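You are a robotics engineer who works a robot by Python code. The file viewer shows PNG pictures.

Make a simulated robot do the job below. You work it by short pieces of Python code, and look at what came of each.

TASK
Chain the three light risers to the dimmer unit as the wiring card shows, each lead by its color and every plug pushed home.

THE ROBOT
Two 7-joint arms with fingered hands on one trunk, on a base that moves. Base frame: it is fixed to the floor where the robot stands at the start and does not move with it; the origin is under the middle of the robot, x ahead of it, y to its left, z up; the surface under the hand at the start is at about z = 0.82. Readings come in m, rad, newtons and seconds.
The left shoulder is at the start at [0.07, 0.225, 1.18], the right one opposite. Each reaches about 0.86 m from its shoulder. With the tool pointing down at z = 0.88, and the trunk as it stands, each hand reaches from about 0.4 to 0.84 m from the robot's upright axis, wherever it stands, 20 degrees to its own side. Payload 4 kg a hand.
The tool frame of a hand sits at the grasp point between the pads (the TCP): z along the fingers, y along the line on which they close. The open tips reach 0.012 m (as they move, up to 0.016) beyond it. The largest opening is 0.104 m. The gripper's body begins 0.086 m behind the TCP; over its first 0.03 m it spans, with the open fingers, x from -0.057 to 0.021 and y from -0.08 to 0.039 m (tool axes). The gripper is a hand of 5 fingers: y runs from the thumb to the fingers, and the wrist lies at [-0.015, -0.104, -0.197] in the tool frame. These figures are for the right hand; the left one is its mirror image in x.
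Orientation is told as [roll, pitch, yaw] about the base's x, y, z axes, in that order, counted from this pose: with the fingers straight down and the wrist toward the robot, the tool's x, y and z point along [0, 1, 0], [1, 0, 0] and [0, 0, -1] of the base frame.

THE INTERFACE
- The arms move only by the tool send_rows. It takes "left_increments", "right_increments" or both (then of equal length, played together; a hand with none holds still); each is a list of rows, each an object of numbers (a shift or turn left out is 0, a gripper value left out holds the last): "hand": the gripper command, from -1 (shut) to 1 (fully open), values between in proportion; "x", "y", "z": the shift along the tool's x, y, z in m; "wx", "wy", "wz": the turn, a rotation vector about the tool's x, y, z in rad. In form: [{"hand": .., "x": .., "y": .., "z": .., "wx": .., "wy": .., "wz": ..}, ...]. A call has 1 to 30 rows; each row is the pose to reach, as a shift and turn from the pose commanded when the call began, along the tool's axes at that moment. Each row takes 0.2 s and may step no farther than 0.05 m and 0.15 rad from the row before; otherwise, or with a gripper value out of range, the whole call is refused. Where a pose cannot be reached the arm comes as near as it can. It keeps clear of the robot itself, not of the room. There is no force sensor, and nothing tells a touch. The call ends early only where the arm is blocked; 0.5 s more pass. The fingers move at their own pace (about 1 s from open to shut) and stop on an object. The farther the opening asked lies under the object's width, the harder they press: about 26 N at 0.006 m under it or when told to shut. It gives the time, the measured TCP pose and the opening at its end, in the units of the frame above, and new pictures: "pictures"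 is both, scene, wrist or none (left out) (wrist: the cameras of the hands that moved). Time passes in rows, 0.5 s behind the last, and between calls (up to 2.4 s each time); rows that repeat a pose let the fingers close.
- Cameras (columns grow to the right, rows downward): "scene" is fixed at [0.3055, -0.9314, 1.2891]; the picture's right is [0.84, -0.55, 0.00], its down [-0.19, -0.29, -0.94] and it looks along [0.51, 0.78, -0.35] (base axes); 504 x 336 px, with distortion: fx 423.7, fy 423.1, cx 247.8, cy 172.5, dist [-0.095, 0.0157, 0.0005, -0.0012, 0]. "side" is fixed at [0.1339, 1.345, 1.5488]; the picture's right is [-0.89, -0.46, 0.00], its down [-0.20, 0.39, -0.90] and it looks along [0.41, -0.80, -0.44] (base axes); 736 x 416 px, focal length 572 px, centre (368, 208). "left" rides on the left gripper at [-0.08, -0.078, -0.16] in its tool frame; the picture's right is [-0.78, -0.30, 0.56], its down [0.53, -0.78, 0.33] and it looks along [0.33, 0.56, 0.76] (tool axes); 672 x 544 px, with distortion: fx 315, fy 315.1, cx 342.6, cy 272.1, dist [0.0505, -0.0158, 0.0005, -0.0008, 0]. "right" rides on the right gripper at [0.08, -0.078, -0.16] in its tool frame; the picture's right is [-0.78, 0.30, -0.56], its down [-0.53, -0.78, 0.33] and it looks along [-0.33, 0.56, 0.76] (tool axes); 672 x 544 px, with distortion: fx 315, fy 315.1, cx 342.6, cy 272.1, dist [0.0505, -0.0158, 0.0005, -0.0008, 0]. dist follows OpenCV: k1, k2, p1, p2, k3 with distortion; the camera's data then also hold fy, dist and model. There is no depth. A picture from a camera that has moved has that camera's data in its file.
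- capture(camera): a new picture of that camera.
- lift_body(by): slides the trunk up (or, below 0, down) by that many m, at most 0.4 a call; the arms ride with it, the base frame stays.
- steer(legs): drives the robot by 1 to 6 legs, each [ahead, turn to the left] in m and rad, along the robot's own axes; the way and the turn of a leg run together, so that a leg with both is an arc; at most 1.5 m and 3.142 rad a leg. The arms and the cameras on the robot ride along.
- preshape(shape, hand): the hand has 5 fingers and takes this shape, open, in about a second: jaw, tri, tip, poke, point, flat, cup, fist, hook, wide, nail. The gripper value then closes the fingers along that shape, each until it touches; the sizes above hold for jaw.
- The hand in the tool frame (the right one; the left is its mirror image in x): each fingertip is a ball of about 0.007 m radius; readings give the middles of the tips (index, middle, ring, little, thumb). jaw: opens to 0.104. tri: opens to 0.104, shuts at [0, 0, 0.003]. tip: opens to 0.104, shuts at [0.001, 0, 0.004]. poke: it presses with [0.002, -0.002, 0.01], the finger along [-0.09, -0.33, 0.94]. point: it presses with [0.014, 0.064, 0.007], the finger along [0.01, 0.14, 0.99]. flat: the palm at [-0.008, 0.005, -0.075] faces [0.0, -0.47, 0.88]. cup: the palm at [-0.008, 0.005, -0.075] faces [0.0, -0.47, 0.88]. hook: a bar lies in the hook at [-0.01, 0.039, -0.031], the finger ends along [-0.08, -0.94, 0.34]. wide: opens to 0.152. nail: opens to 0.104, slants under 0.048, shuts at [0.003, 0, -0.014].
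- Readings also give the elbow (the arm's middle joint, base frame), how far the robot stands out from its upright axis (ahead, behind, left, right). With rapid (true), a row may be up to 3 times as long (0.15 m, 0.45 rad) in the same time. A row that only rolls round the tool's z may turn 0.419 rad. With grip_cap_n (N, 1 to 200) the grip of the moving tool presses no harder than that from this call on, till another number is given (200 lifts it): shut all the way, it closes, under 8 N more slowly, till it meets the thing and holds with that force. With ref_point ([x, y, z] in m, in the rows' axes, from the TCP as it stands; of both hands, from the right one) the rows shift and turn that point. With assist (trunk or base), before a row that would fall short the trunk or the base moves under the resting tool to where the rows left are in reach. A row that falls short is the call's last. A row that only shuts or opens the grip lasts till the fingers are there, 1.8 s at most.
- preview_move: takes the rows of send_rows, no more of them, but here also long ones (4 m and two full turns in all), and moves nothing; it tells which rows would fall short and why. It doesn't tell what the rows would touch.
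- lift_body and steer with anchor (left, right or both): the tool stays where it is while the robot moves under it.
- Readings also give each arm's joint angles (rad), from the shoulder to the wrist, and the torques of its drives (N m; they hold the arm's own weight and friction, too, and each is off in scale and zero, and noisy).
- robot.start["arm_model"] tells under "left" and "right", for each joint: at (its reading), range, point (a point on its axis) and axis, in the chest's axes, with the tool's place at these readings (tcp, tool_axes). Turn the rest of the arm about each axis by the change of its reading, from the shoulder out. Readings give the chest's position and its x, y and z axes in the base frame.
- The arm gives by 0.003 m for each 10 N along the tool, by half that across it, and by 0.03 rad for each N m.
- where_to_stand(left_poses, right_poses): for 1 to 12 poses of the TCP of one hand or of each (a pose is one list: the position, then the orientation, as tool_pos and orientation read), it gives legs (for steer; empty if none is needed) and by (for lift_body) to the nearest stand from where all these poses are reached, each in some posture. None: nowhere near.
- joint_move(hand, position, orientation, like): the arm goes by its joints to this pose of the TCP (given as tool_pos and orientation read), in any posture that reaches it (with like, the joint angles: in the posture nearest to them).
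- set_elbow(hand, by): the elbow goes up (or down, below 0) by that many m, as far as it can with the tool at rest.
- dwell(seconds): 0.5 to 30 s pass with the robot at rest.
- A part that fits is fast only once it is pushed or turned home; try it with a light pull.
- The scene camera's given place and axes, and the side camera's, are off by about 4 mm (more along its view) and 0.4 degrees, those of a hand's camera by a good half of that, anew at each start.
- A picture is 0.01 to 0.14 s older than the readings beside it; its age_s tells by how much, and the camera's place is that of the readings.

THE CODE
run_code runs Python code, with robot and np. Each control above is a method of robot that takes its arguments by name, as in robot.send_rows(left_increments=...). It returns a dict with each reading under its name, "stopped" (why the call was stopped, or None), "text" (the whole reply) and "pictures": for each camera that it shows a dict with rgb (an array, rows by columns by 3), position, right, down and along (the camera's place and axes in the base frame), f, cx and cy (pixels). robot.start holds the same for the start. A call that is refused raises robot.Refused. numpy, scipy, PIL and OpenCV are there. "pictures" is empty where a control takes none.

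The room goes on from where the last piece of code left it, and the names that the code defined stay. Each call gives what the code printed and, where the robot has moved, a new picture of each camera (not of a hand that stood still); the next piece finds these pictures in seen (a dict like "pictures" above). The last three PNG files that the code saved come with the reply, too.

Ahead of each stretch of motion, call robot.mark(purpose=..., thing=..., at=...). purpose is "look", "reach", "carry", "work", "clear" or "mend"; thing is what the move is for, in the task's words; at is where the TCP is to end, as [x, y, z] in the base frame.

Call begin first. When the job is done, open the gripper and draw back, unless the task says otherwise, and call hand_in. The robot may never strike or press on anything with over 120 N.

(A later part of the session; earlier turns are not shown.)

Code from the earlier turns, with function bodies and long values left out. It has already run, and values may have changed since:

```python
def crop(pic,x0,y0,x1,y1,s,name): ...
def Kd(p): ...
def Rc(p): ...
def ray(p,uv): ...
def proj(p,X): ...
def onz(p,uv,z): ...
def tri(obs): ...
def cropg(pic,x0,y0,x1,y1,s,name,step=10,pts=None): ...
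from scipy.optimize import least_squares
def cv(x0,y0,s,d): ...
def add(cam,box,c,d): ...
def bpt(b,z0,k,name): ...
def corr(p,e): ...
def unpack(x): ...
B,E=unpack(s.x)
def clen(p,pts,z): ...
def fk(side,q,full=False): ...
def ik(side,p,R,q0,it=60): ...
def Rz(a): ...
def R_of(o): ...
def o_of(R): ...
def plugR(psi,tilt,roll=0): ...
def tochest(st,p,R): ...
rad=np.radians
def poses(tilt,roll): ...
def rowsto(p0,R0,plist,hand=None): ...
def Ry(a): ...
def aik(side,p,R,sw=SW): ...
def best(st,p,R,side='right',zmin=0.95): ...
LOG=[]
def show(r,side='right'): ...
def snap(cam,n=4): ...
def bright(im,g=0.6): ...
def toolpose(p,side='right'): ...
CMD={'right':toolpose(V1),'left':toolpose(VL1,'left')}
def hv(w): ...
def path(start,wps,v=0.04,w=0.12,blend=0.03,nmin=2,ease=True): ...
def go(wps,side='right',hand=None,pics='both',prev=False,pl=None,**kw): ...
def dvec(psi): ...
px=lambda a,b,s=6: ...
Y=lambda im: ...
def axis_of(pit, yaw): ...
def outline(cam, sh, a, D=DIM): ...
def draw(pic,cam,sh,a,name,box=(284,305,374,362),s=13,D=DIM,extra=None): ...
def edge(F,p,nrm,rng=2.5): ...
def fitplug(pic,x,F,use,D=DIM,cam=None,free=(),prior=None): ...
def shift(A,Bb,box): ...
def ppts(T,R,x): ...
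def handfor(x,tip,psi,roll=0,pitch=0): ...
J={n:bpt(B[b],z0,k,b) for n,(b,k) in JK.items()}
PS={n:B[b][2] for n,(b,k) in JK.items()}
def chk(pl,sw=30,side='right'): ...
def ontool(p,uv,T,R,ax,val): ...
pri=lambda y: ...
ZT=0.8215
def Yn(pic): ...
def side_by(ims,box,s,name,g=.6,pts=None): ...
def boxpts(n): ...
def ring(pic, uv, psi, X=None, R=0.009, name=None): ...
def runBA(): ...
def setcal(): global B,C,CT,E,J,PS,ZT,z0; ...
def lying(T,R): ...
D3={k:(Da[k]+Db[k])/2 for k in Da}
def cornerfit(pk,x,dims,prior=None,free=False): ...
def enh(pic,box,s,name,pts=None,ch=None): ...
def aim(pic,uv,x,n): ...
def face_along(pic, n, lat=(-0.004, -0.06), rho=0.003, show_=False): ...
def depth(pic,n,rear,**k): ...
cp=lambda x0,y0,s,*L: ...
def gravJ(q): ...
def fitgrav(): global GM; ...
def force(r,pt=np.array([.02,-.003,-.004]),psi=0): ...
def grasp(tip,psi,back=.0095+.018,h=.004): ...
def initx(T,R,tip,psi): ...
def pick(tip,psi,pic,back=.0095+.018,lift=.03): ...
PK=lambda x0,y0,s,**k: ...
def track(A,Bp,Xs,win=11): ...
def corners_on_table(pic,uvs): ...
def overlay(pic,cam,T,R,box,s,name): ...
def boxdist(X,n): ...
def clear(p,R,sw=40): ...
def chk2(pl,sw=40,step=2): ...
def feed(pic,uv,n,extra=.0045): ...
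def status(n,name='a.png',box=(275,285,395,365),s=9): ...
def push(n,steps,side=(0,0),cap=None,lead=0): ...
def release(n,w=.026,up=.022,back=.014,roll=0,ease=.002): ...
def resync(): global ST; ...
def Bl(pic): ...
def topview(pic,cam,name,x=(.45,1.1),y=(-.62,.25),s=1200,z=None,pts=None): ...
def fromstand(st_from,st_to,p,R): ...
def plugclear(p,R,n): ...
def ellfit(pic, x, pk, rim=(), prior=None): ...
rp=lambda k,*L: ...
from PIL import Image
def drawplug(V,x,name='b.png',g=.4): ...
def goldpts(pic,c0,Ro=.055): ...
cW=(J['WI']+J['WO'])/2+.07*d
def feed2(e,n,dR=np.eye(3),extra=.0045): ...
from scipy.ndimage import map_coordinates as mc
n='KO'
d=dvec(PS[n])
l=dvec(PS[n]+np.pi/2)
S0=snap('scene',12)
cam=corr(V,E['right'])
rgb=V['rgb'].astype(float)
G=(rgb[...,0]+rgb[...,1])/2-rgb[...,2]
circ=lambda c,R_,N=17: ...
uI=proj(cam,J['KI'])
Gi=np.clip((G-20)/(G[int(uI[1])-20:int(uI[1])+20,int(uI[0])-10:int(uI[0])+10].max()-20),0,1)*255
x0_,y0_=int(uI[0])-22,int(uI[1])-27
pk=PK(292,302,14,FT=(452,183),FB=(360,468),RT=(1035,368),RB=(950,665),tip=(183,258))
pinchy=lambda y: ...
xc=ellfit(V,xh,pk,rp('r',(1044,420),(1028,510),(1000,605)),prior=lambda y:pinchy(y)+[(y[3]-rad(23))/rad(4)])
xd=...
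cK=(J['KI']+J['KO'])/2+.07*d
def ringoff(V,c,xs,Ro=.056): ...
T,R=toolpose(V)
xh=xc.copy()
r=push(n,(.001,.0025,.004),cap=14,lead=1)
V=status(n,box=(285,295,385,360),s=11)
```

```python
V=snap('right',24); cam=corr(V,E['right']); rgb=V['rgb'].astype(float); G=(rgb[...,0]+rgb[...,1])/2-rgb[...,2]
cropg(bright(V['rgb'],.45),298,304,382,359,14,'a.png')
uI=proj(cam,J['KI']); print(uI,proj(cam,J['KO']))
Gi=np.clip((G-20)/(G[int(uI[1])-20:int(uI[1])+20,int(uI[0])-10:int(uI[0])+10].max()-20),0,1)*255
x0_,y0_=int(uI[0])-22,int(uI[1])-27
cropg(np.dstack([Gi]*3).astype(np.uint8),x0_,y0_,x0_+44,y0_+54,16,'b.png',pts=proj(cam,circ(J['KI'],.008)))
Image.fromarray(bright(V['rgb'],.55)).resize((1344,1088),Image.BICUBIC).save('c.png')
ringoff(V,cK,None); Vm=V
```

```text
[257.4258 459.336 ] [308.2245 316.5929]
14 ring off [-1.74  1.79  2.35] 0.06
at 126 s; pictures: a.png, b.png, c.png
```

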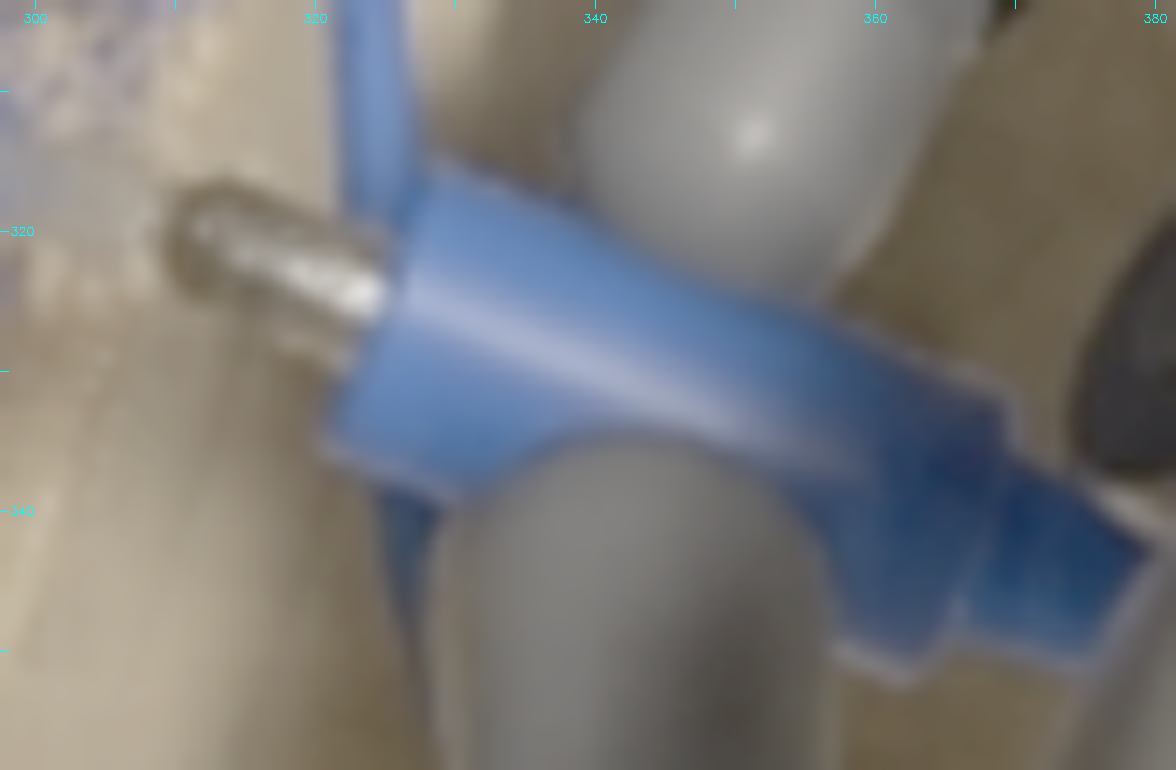

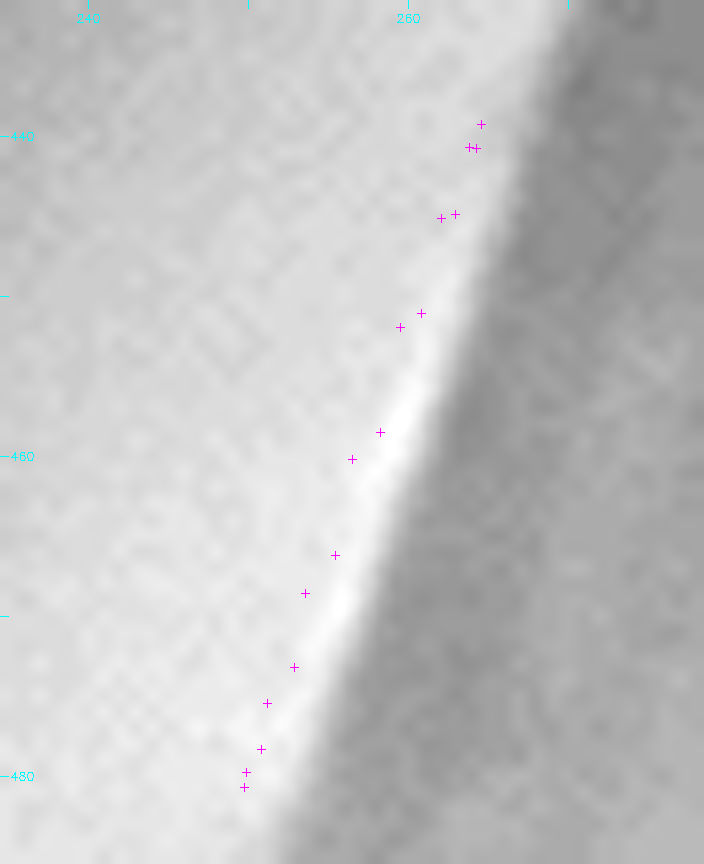

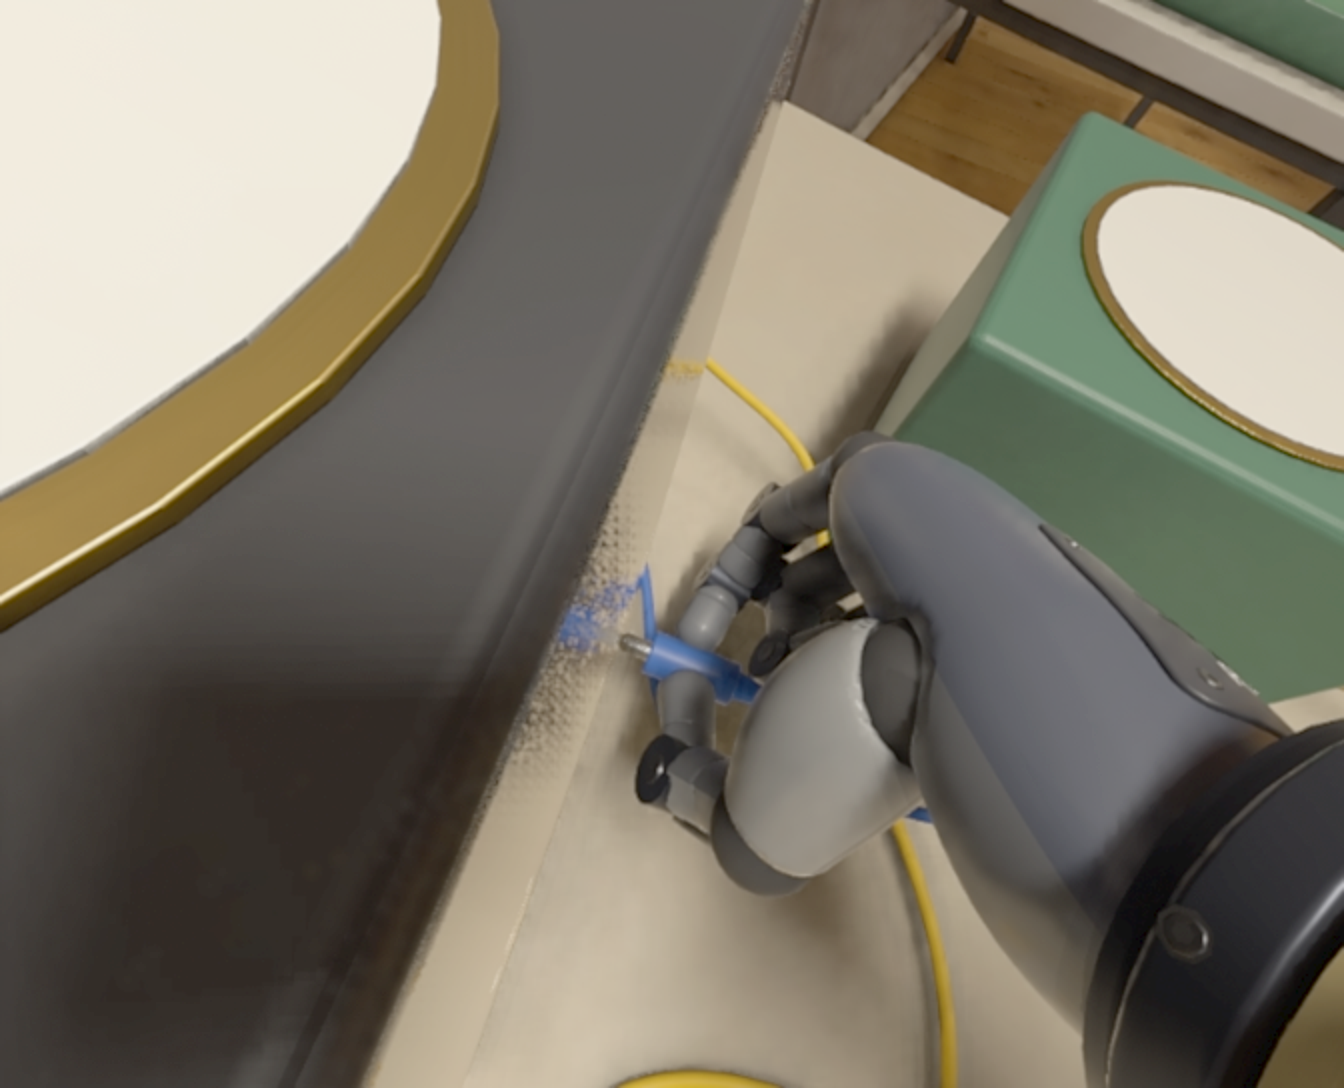

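```python
pk=PK(298,304,14,FT=(434,158),FB=(324,446),RT=(1008,400),RB=(905,686),tip=(162,228))
pinchy=lambda y:[((y[:3]-axis_of(*y[3:5])*.0105)[1]+.0021)/.0008]
xe=ellfit(V,xh,pk,[('r',np.array(q)) for q in cp(298,304,14,(1010,450),(988,530),(958,612))],prior=lambda y:pinchy(y)+[(y[3]-rad(22))/rad(5)])
T,R=toolpose(V); tp=lambda x,T,R:(Rz(PS[n]).T@(T+R@(x[:3]+axis_of(*x[3:5])*D3['Lt'])-J[n])*1000).round(1)
print(tp(xe,T,R),np.degrees((Rz(PS[n]).T@R@axis_of(*xe[3:5]))[1:]).round(1))
cG=J['GI']+.071*dvec(PS['GI'])-.035*dvec(PS['GI']+np.pi/2); cG[2]=ZT+.108
def goldpts2(pic,c0,Ro=.056):
    cam=corr(pic,E['right']); rgb=pic['rgb'].astype(float); G=rgb.mean(2); out=[]
    for t in np.linspace(0,2*np.pi,120,endpoint=False):
        rr=np.linspace(Ro-.012,Ro+.002,160); P=c0+np.c_[rr*np.cos(t),rr*np.sin(t),0*rr]
        if ((P-cam['position'])@cam['along']).min()<.015: continue
        U=proj(cam,P)
        if U.min()<3 or U[:,0].max()>668 or U[:,1].max()>540: continue
        g=mc(rgb[...,2],U[:,::-1].T,order=1); hi=np.median(g[:15]); lo=g.min()
        if hi<120 or lo>hi*.5: continue
        h=(hi+lo)/2; k=np.argmax(g<h)
        if k<16: continue
        f=(g[k-1]-h)/(g[k-1]-g[k]); out.append(U[k-1]+f*(U[k]-U[k-1]))
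    return np.array(out)
def discoff(V,c,Ri=.0525):
    cam=corr(V,E['right']); g=goldpts2(V,c)
    if len(g)<8: return len(g)
    rs=lambda y:(np.linalg.norm(np.array([onz(cam,u,y[2]) for u in g])[:,:2]-y[:2],axis=1)-Ri)*1000
    s=least_squares(rs,c,x_scale=.001,loss='soft_l1',f_scale=.3); return len(g),(Rz(PS[n]).T@(s.x-c)*1000).round(2),np.median(abs(s.fun)).round(2)
for i,(s_,c_,r_) in enumerate(LOG):
    if s_=='right' and 'right' in r_['pictures'] and (9<=i<=16 or i>=34):
        pic=r_['pictures']['right']; print(i,c_[0].round(3),'G',discoff(pic,cG),'K',discoff(pic,cK),'W',discoff(pic,cW))
print('now G',discoff(V,cG),'K',discoff(V,cK))
```

```text
sh [12.67   -2.3402 -6.0132] pit,yaw [21.5166  0.1985] tip [21.4318 -2.3076 -2.5589] pinch [ -2.2149  -2.3956 -11.8815] rms 0.74 sd [0.4 0.3 0.6] 1.5
[-0.9  0.4 -2.5] [-3.1  1.6]
9 [ 0.689 -0.511  0.849] G (95, array([-0.75,  0.15,  1.21]), np.float64(0.05)) K 0 W 0
10 [ 0.712 -0.506  0.848] G (120, array([-0.38,  0.28,  2.27]), np.float64(0.05)) K 0 W 0
11 [ 0.717 -0.505  0.848] G (96, array([-0.81, -2.3 ,  2.28]), np.float64(0.05)) K 0 W 0
12 [ 0.725 -0.504  0.848] G (120, array([-1.88, -0.68,  2.07]), np.float64(0.06)) K 0 W 0
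13 [ 0.728 -0.503  0.849] G (120, array([-0.5 , -0.64,  1.9 ]), np.float64(0.04)) K 0 W 0
14 [ 0.734 -0.502  0.85 ] G (89, array([ 0.97, -0.77,  3.24]), np.float64(0.06)) K 0 W 0
15 [ 0.721 -0.504  0.85 ] G (116, array([ 0.65, -0.91,  2.27]), np.float64(0.05)) K 0 W 0
16 [ 0.679 -0.513  0.884] G (88, array([ 0.84, -1.05,  2.79]), np.float64(0.06)) K 0 W 0
34 [ 0.981 -0.405  0.957] G (45, array([-0.71,  0.94,  0.86]), np.float64(0.05)) K 0 W (112, array([ 0.6 ,  0.4 , -1.02]), np.float64(0.04))
35 [ 0.982 -0.404  0.846] G 0 K 0 W (25, array([-0.42, -1.15,  0.75]), np.float64(0.04))
36 [ 1.005 -0.399  0.847] G 0 K 0 W (40, array([ 0.01, -0.72,  1.15]), np.float64(0.05))
37 [ 1.009 -0.398  0.847] G 0 K 0 W (39, array([-0.03, -0.49,  0.04]), np.float64(0.05))
38 [ 1.017 -0.396  0.847] G 0 K 0 W (39, array([ 1.11, -1.35,  0.58]), np.float64(0.04))
39 [ 1.02  -0.396  0.847] G 0 K 0 W (41, array([-0.69,  0.06,  0.51]), np.float64(0.06))
40 [ 1.022 -0.395  0.847] G 0 K 0 W (42, array([-0.01, -0.98,  0.95]), np.float64(0.04))
41 [ 1.01  -0.398  0.847] G 0 K 0 W (39, array([-1.55,  1.49,  1.21]), np.float64(0.03))
42 [ 1.005 -0.409  0.869] G 0 K 3 W (81, array([ 0.96, -0.74,  0.78]), np.float64(0.04))
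43 [ 0.695 -0.182  0.842] G 0 K 0 W 0
44 [ 0.694 -0.181  0.809] G 0 K 2 W 0
46 [ 0.694 -0.181  0.843] G 0 K 0 W 0
47 [ 0.845 -0.362  0.847] G (73, array([-1.4 , -1.45,  1.36]), np.float64(0.06)) K 1 W 0
48 [ 0.862 -0.353  0.846] G (53, array([ 0.01, -0.8 ,  3.49]), np.float64(0.06)) K (18, array([ 1.55, -1.03,  2.83]), np.float64(0.03)) W 0
49 [ 0.866 -0.351  0.846] G (61, array([-1.81,  0.03,  2.61]), np.float64(0.05)) K (18, array([-0.27,  0.14,  2.46]), np.float64(0.03)) W 0
now G (61, array([-1.82,  0.02,  2.6 ]), np.float64(0.04)) K (18, array([-0.26,  0.12,  2.44]), np.float64(0.04))
at 126 s; pictures: none, as the robot has not moved
```

```python
xh=xe.copy(); p,R=CMD['right']
robot.mark(purpose='mend',thing='raise the blue plug tip into black OUT',at=[float(v) for v in p-.001*d+[0,0,.0027]])
pl=[(p+a*d+[0,0,z],R) for a,z in ((-.003,0),(-.0052,.0008),(-.0052,.0027),(-.0032,.0027),(-.001,.0027))]
r=go(None,pl=pl); print(force(r,psi=PS[n])); V=status(n,box=(285,295,385,360),s=11); print(discoff(V,cK))
```

```text
t 127.4 stopped None | pos [0.8637, -0.3533, 0.8499] ori [0.408, 0.072, -1.175] w 0.0047
  q [-0.061, 0.37, 0.304, 1.71, -0.044, -1.203, 1.358] tau [6.54, 6.44, 1.43, 5.09, -0.29, 0.81, 0.02] elbow [0.4368, -0.2941, 0.9938]
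  tips [[0.0038, 0.0084, -0.0133], [-0.0097, -0.0031, -0.0591], [-0.0247, -0.0046, -0.0653], [-0.0377, -0.0051, -0.0709], [0.0022, -0.0128, -0.0152]] chest [0.2886, 0.0298, 1.2991]
  cam-TCP [ 0.8657 -0.3527  0.849 ] minus cmd (mm) [ 1.0701 -0.8     0.6285] rot(mrad) [ 0.6957 -1.1174 -0.9297]
(array([ 2.1, -1. , -0.3]), array([ 0.42,  0.56, -0.08, -0.13,  0.04, -0.04, -0.02]))
tip (no slip) - jack [ 1.6 -0.8  0.7]
(24, array([1.28, 0.11, 2.94]), np.float64(0.04))
at 127 s; pictures: scene, right, side, a.png
```

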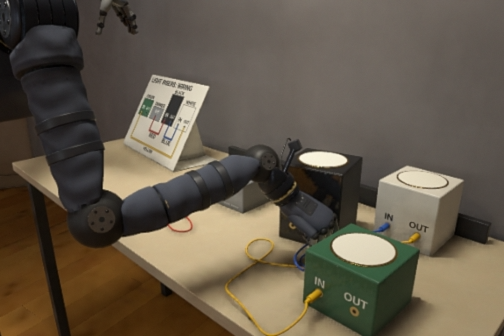

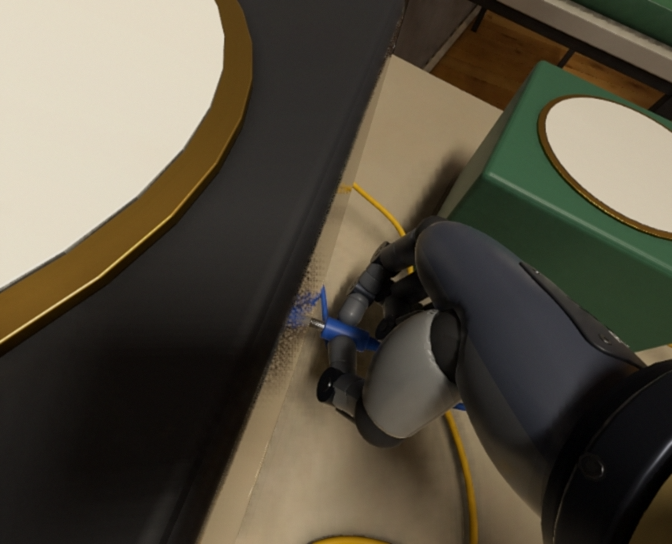

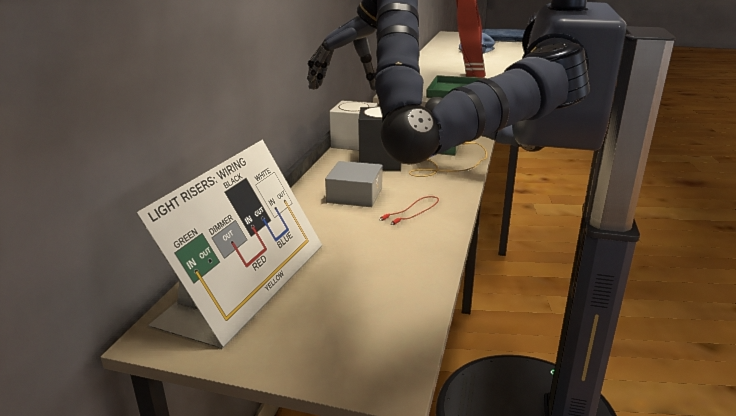

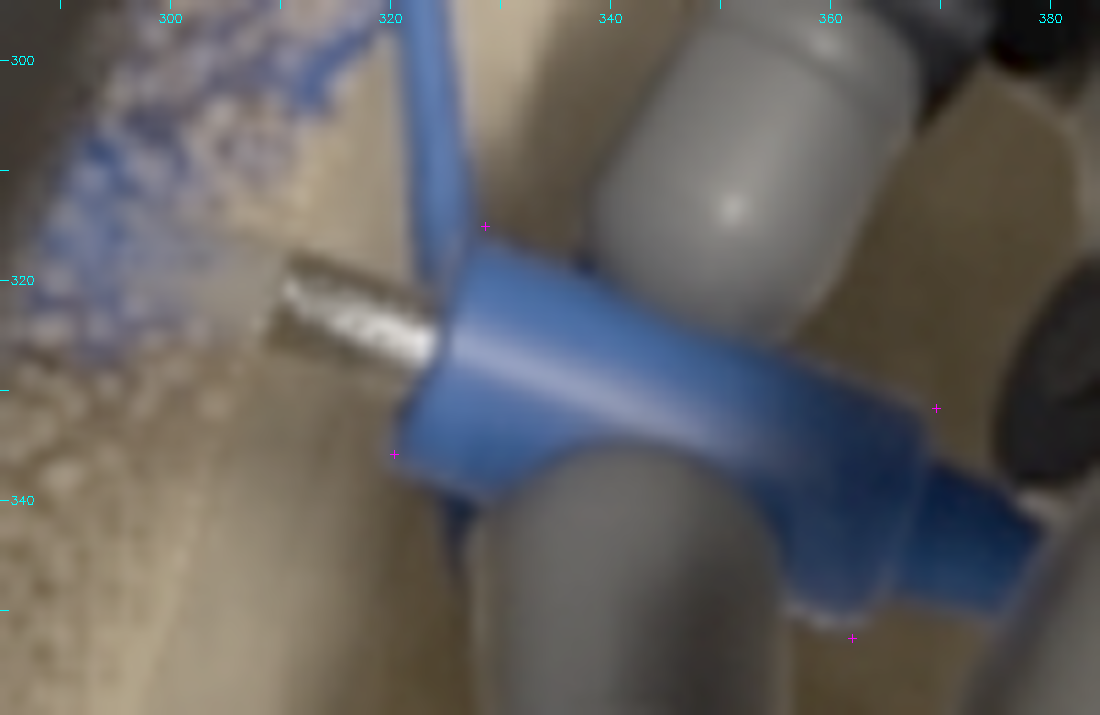

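```python
robot.mark(purpose='work',thing='push blue plug home in black OUT',at=[float(v) for v in CMD['right'][0]+.009*d])
r=push(n,(.0015,.004,.0065,.009,.011),cap=200,lead=0); V=status(n,box=(285,295,385,360),s=11); print(discoff(V,cK))
S=snap('scene',12); print(shift(S0,S,(335,148,365,215)))
```

```text
t 128.9 stopped None | pos [0.8736, -0.3481, 0.8497] ori [0.405, 0.07, -1.173] w 0.004
  q [-0.03, 0.367, 0.29, 1.686, -0.058, -1.208, 1.36] tau [9.56, 5.66, 0.83, 5.85, 0.03, 1.76, 0.3] elbow [0.4445, -0.2934, 0.9907]
  tips [[0.0038, 0.0084, -0.0133], [-0.0088, -0.0031, -0.0578], [-0.0253, -0.0038, -0.0666], [-0.0377, -0.0051, -0.0709], [0.0016, -0.0127, -0.0148]] chest [0.2871, 0.0298, 1.299]
  cam-TCP [ 0.8728 -0.3493  0.8486] minus cmd (mm) [-1.715  -2.1961  0.259 ] rot(mrad) [-2.1057  2.0796 -0.8169]
force (array([ 8.3, -2.7, -1.2]), array([ 0.61, -0.1 ,  0.04, -0.1 ,  0.05, -0.12,  0.09]))
tip (no slip) - jack [ 9.5 -0.8  0.2]
(28, array([ 1.1 , -0.44,  1.61]), np.float64(0.05))
[0.0111 0.0029]
at 129 s; pictures: scene, right, side, a.png
```

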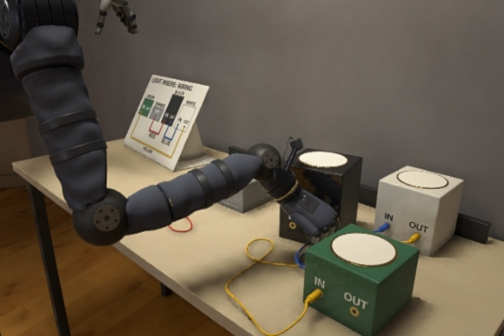

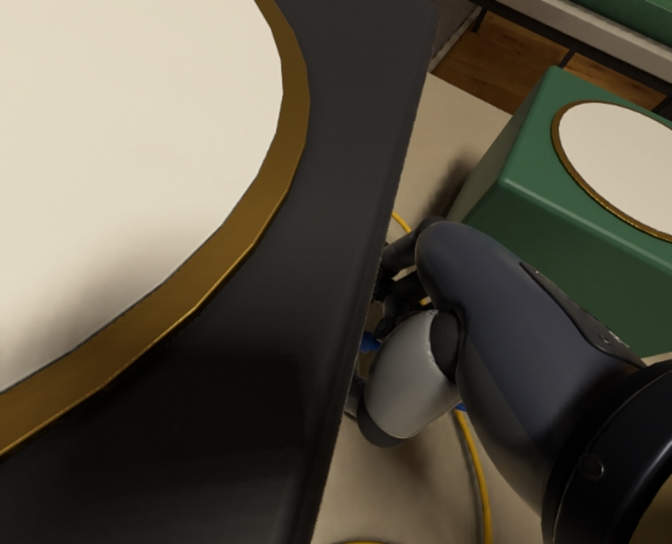

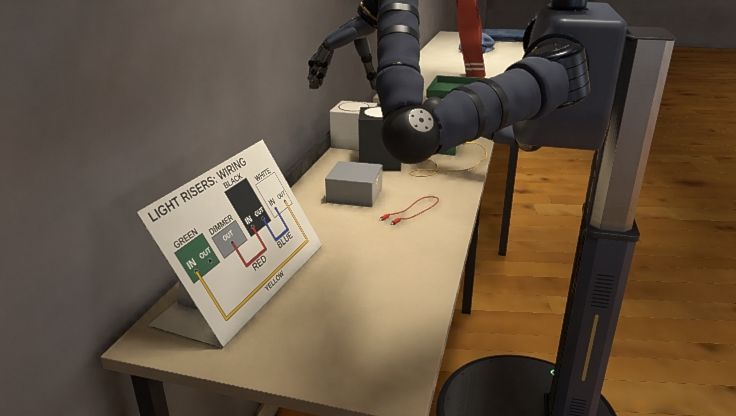

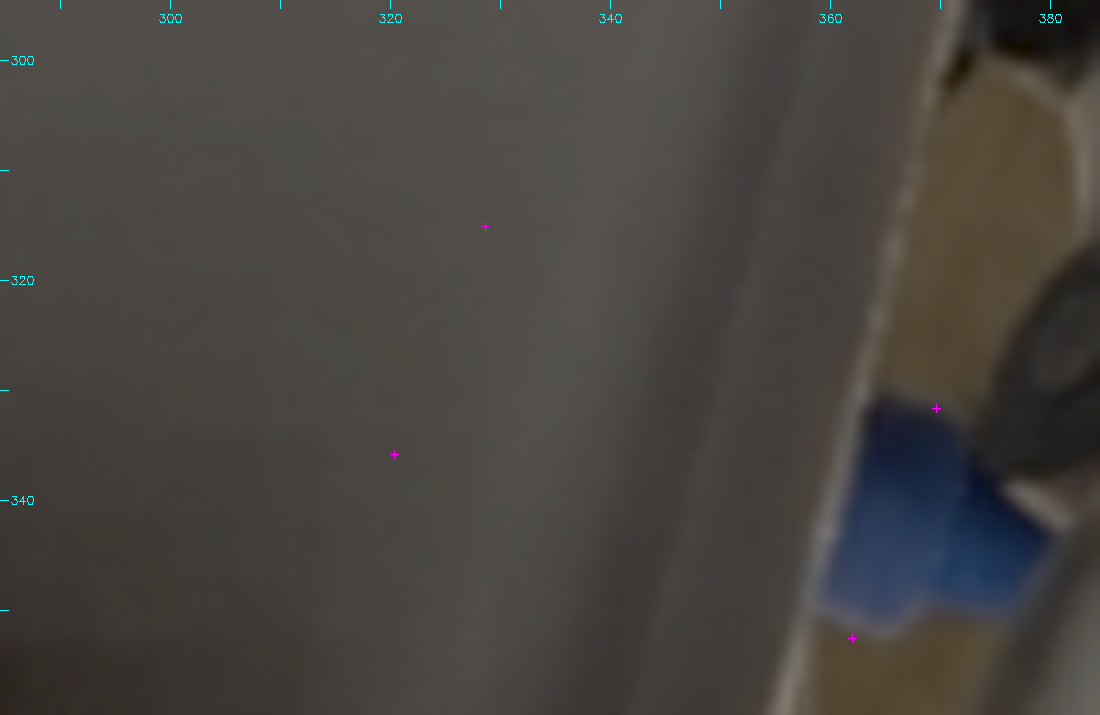

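```python
r=push(n,(.002,.0035,.0045),side=(.001,.0003)); V=status(n,box=(340,300,400,365),s=14); print(discoff(V,cK))
S=snap('scene',12); print(shift(S0,S,(335,148,365,215)))
```

```text
t 129.6 stopped None | pos [0.8733, -0.3482, 0.8493] ori [0.403, 0.07, -1.175] w 0.004
  q [-0.021, 0.365, 0.286, 1.682, -0.063, -1.213, 1.36] tau [11.16, 5.65, -0.07, 6.37, 0.49, 2.37, 0.4] elbow [0.4482, -0.2904, 0.9943]
  tips [[0.0038, 0.0084, -0.0133], [-0.0088, -0.0031, -0.0578], [-0.0253, -0.0038, -0.0666], [-0.0377, -0.0051, -0.0709], [0.0016, -0.0127, -0.0148]] chest [0.2871, 0.0284, 1.2995]
  cam-TCP [ 0.8743 -0.3485  0.8497] minus cmd (mm) [-3.834  -4.2743  1.0767] rot(mrad) [-2.5873  2.9801 -2.931 ]
force (array([12.3, -2.6, -1.6]), array([ 0.58,  0.45,  0.  , -0.17,  0.11, -0.15,  0.11]))
tip (no slip) - jack [11.2 -0.8  1.3]
(29, array([ 1.38, -0.64,  2.41]), np.float64(0.04))
[ 0.0107 -0.0068]
at 130 s; pictures: scene, side, a.png
```

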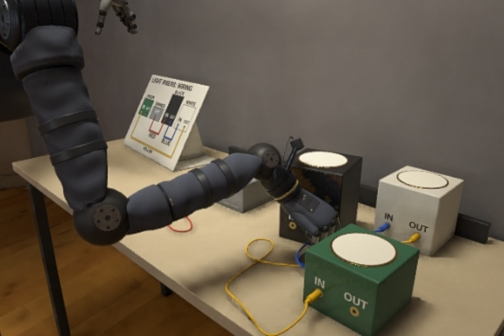

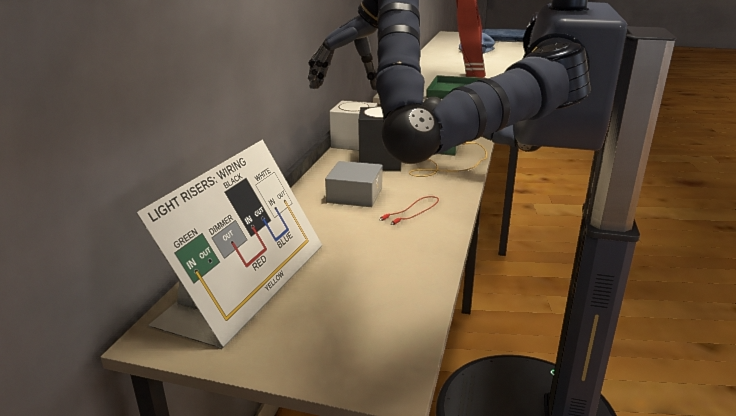

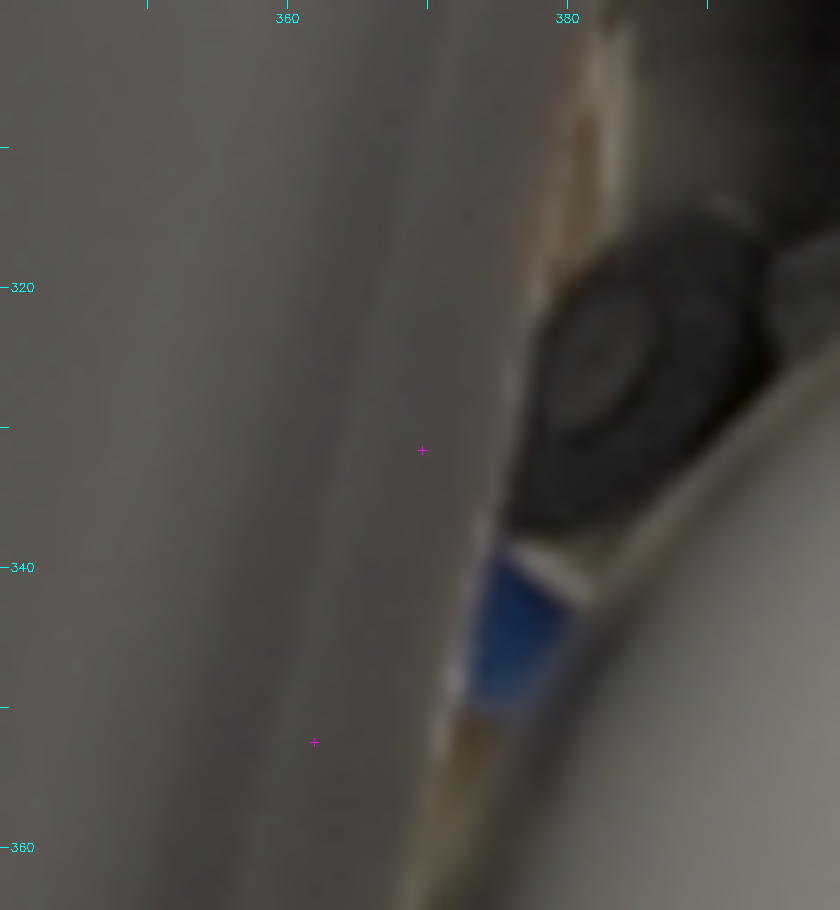

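```python
r=push(n,(.0012,.0025)); V=status(n,box=(340,300,400,365),s=14); print(discoff(V,cK))
S=snap('scene',12); print(shift(S0,S,(335,148,365,215)))
```

```text
t 130.1 stopped None | pos [0.8737, -0.348, 0.8493] ori [0.404, 0.07, -1.177] w 0.004
  q [-0.017, 0.363, 0.286, 1.677, -0.065, -1.213, 1.36] tau [12.24, 5.11, -0.02, 6.37, 0.62, 2.81, 0.44] elbow [0.4452, -0.2883, 0.9936]
  tips [[0.0038, 0.0084, -0.0133], [-0.0088, -0.0031, -0.0578], [-0.0253, -0.0038, -0.0666], [-0.0377, -0.0051, -0.0709], [0.0016, -0.0127, -0.0148]] chest [0.2861, 0.0288, 1.2994]
  cam-TCP [ 0.8746 -0.3484  0.8499] minus cmd (mm) [-5.7846 -5.2529  1.2009] rot(mrad) [-3.0282  3.2777 -3.6231]
force (array([15.3, -3.8, -2.7]), array([ 0.71,  0.01,  0.36, -0.19,  0.12, -0.13,  0.08]))
tip (no slip) - jack [11.6 -0.8  1.4]
(30, array([ 1.19, -0.54,  2.3 ]), np.float64(0.07))
[0.0232 0.0184]
at 130 s; pictures: scene, side, a.png
```

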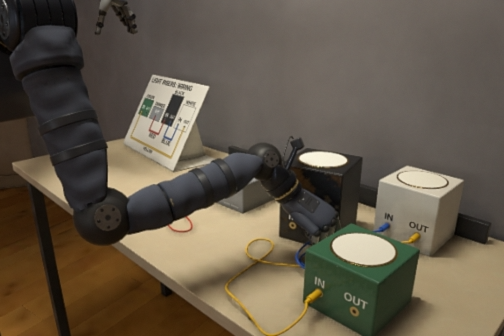

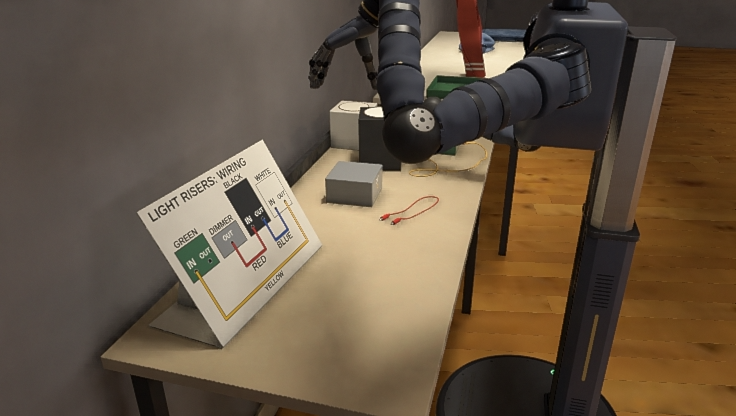

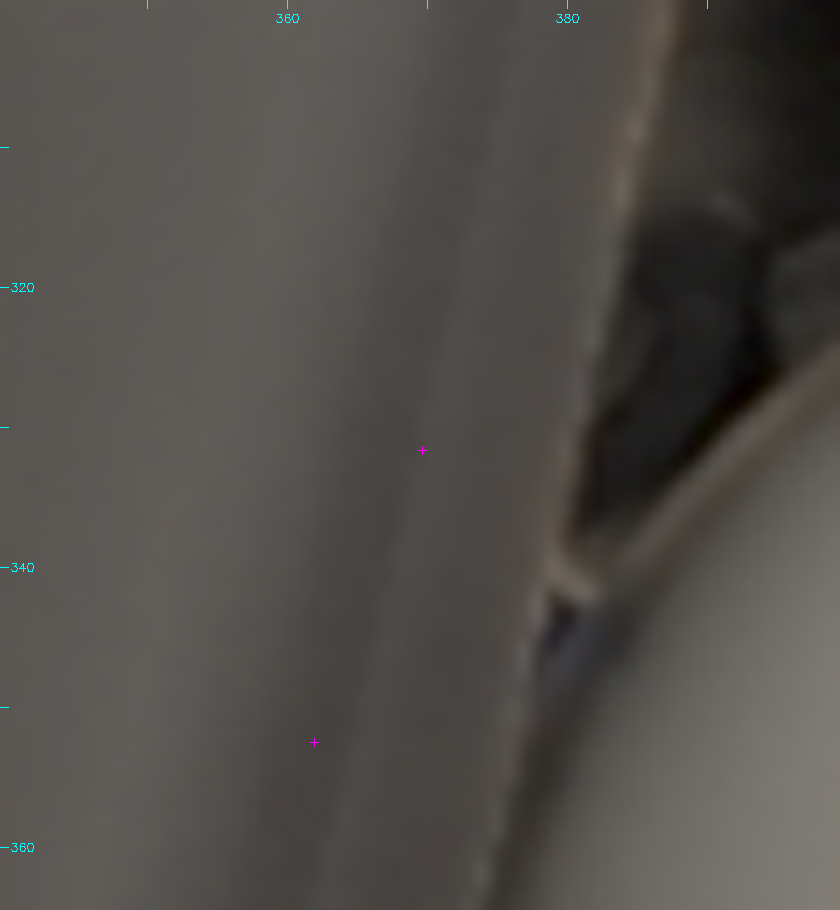

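```python
robot.mark(purpose='work',thing='light pull on blue plug in black OUT',at=[float(v) for v in CMD['right'][0]-.0115*d])
r=push(n,(-.003,-.0065,-.0095,-.0115),side=(-.001,0)); V=status(n,box=(310,300,400,365),s=12); print(discoff(V,cK))
```

```text
t 131.3 stopped None | pos [0.8723, -0.3497, 0.8498] ori [0.406, 0.069, -1.167] w 0.004
  q [-0.038, 0.367, 0.297, 1.693, -0.051, -1.203, 1.353] tau [6.26, 6.81, 2.19, 4.35, -0.61, 0.5, 0.08] elbow [0.4437, -0.2919, 0.9939]
  tips [[0.0038, 0.0084, -0.0133], [-0.0088, -0.0031, -0.0578], [-0.0253, -0.0038, -0.0666], [-0.0377, -0.0051, -0.0709], [0.0031, -0.0129, -0.0152]] chest [0.2878, 0.0305, 1.2998]
  cam-TCP [ 0.8722 -0.3488  0.8483] minus cmd (mm) [ 1.7668  0.2313 -0.37  ] rot(mrad) [ 0.4659 -0.2759  5.3688]
force (array([ 0.9, -2.7, -1.2]), array([ 0.6 ,  0.41,  0.02, -0.16,  0.07, -0.1 ,  0.04]))
tip (no slip) - jack [ 9.2 -0.  -0.1]
(27, array([0.82, 0.1 , 1.7 ]), np.float64(0.03))
at 131 s; pictures: scene, side, a.png
```

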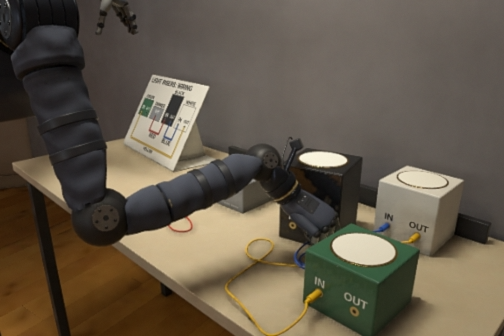

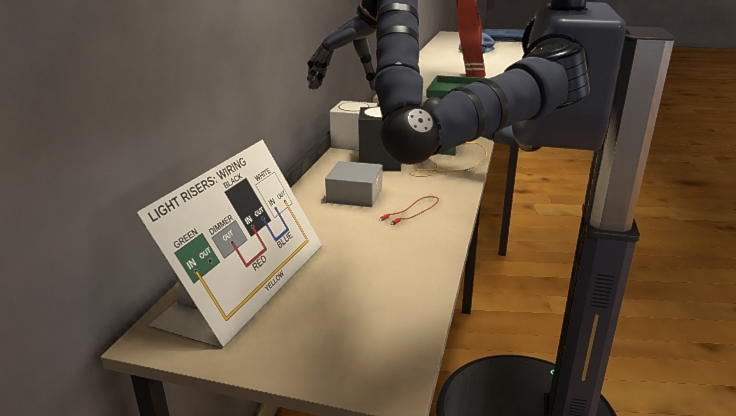

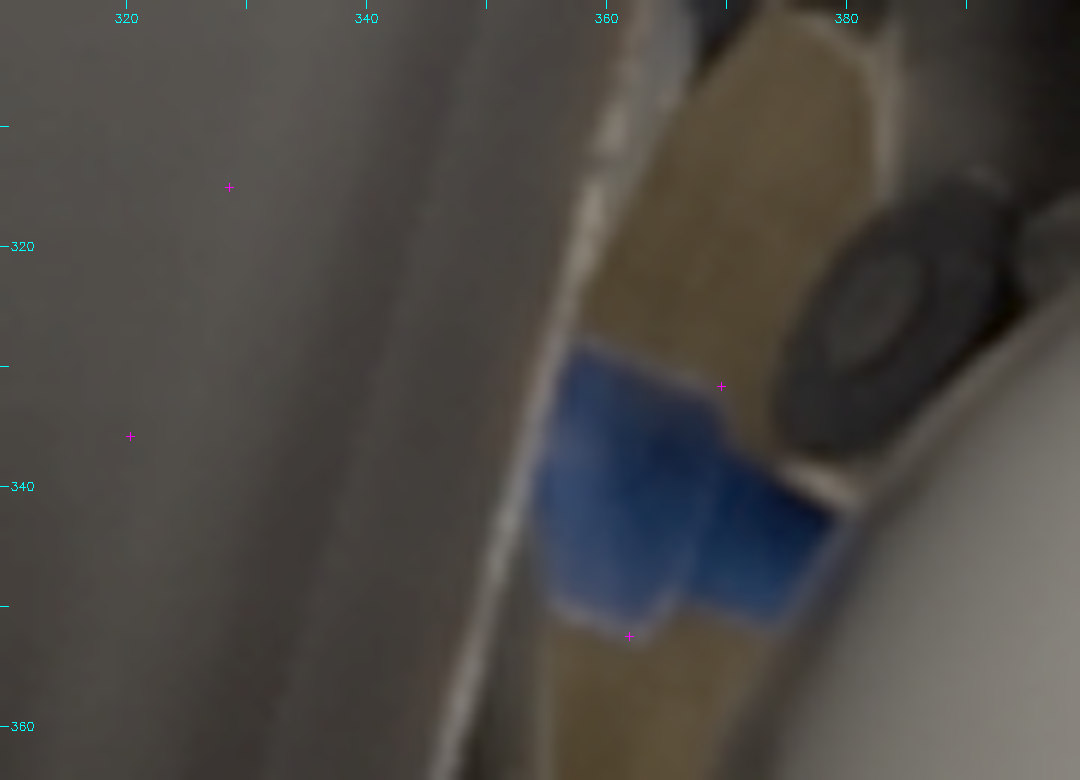

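```python
r=push(n,(-.0016,-.003)); V=status(n,box=(310,300,400,365),s=12); print(discoff(V,cK))
```

```text
t 131.9 stopped None | pos [0.8701, -0.3493, 0.8493] ori [0.406, 0.069, -1.167] w 0.0036
  q [-0.044, 0.367, 0.298, 1.696, -0.047, -1.201, 1.351] tau [3.93, 7.01, 2.9, 4.24, -1.01, 0.09, 0.05] elbow [0.4409, -0.2888, 0.9932]
  tips [[0.0038, 0.0069, -0.0128], [-0.0088, -0.0031, -0.0578], [-0.0253, -0.0038, -0.0666], [-0.0377, -0.0051, -0.0709], [0.0046, -0.0134, -0.0134]] chest [0.29, 0.0313, 1.2994]
  cam-TCP [ 0.8714 -0.3505  0.8477] minus cmd (mm) [ 3.5939 -0.1383 -0.924 ] rot(mrad) [-0.0627 -1.021   6.7483]
force (array([-2.7, -2.7, -0.4]), array([-0.48,  0.12, -0.07,  0.08,  0.02,  0.  ,  0.06]))
tip (no slip) - jack [ 7.7 -1.1 -0.6]
(26, array([ 0.21, -0.93,  1.37]), np.float64(0.04))
at 132 s; pictures: scene, side, a.png
```

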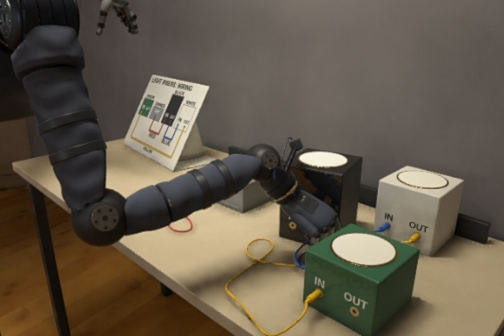

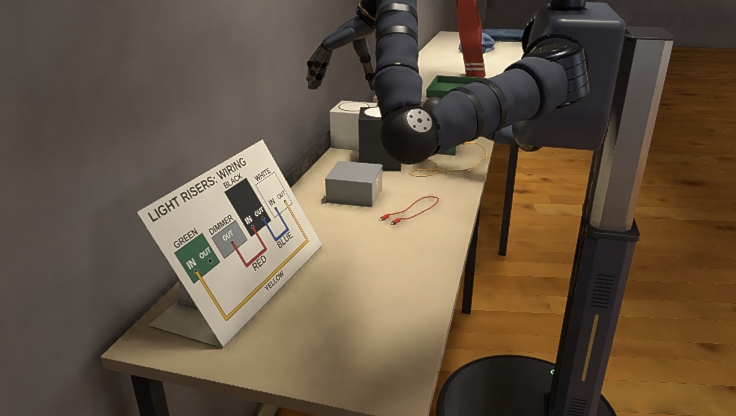

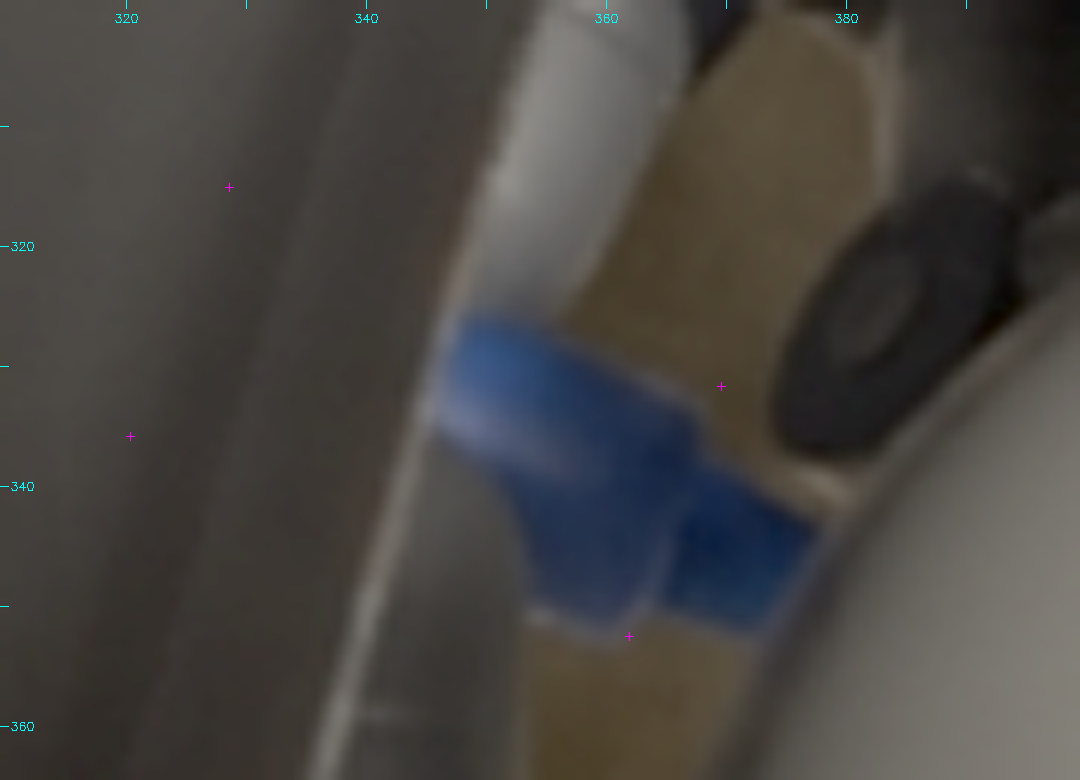

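```python
robot.mark(purpose='clear',thing='blue plug in black OUT',at=[float(v) for v in CMD['right'][0]-.012*d+[0,0,.022]])
r=release(n,w=.02,up=.022,back=.013,roll=rad(4),ease=.002); print(force(r,psi=PS[n]))
V=snap('right',20); cam=corr(V,E['right']); u0=proj(cam,J[n]); print(u0)
cropg(bright(V['rgb'],.6),int(u0[0])-22,int(u0[1])-25,int(u0[0])+48,int(u0[1])+33,17,'a.png',pts=proj(cam,[J[n]-k*d+s*.006*l for k in (0,.026) for s in (-1,1)]))
Image.fromarray(bright(V['rgb'],.7)).resize((1344,1088),Image.BICUBIC).save('c.png')
```

```text
t 134.3 stopped None | pos [0.8604, -0.3574, 0.8712] ori [0.407, 0.07, -1.172] w 0.0204
  q [-0.075, 0.394, 0.325, 1.778, -0.009, -1.265, 1.346] tau [5.43, 6.56, 1.74, 4.66, -0.28, 0.53, -0.13] elbow [0.4339, -0.3039, 0.9986]
  tips [[0.004, 0.0179, -0.0124], [-0.0093, -0.0035, -0.0471], [-0.0245, -0.0067, -0.0554], [-0.0375, -0.009, -0.0616], [0.0034, -0.0191, -0.0141]] chest [0.2891, 0.0299, 1.2996]
  cam-TCP [ 0.8607 -0.3586  0.8714] minus cmd (mm) [ 2.1281 -2.1291  0.7832] rot(mrad) [ 1.8732  0.3696 -0.2324]
(array([ 0.2, -0. , -0.3]), array([ 0.37,  0.69,  0.13, -0.2 ,  0.05,  0.02, -0.1 ]))
[295.4644 334.6143]
at 134 s; pictures: scene, right, side, a.png, c.png
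```

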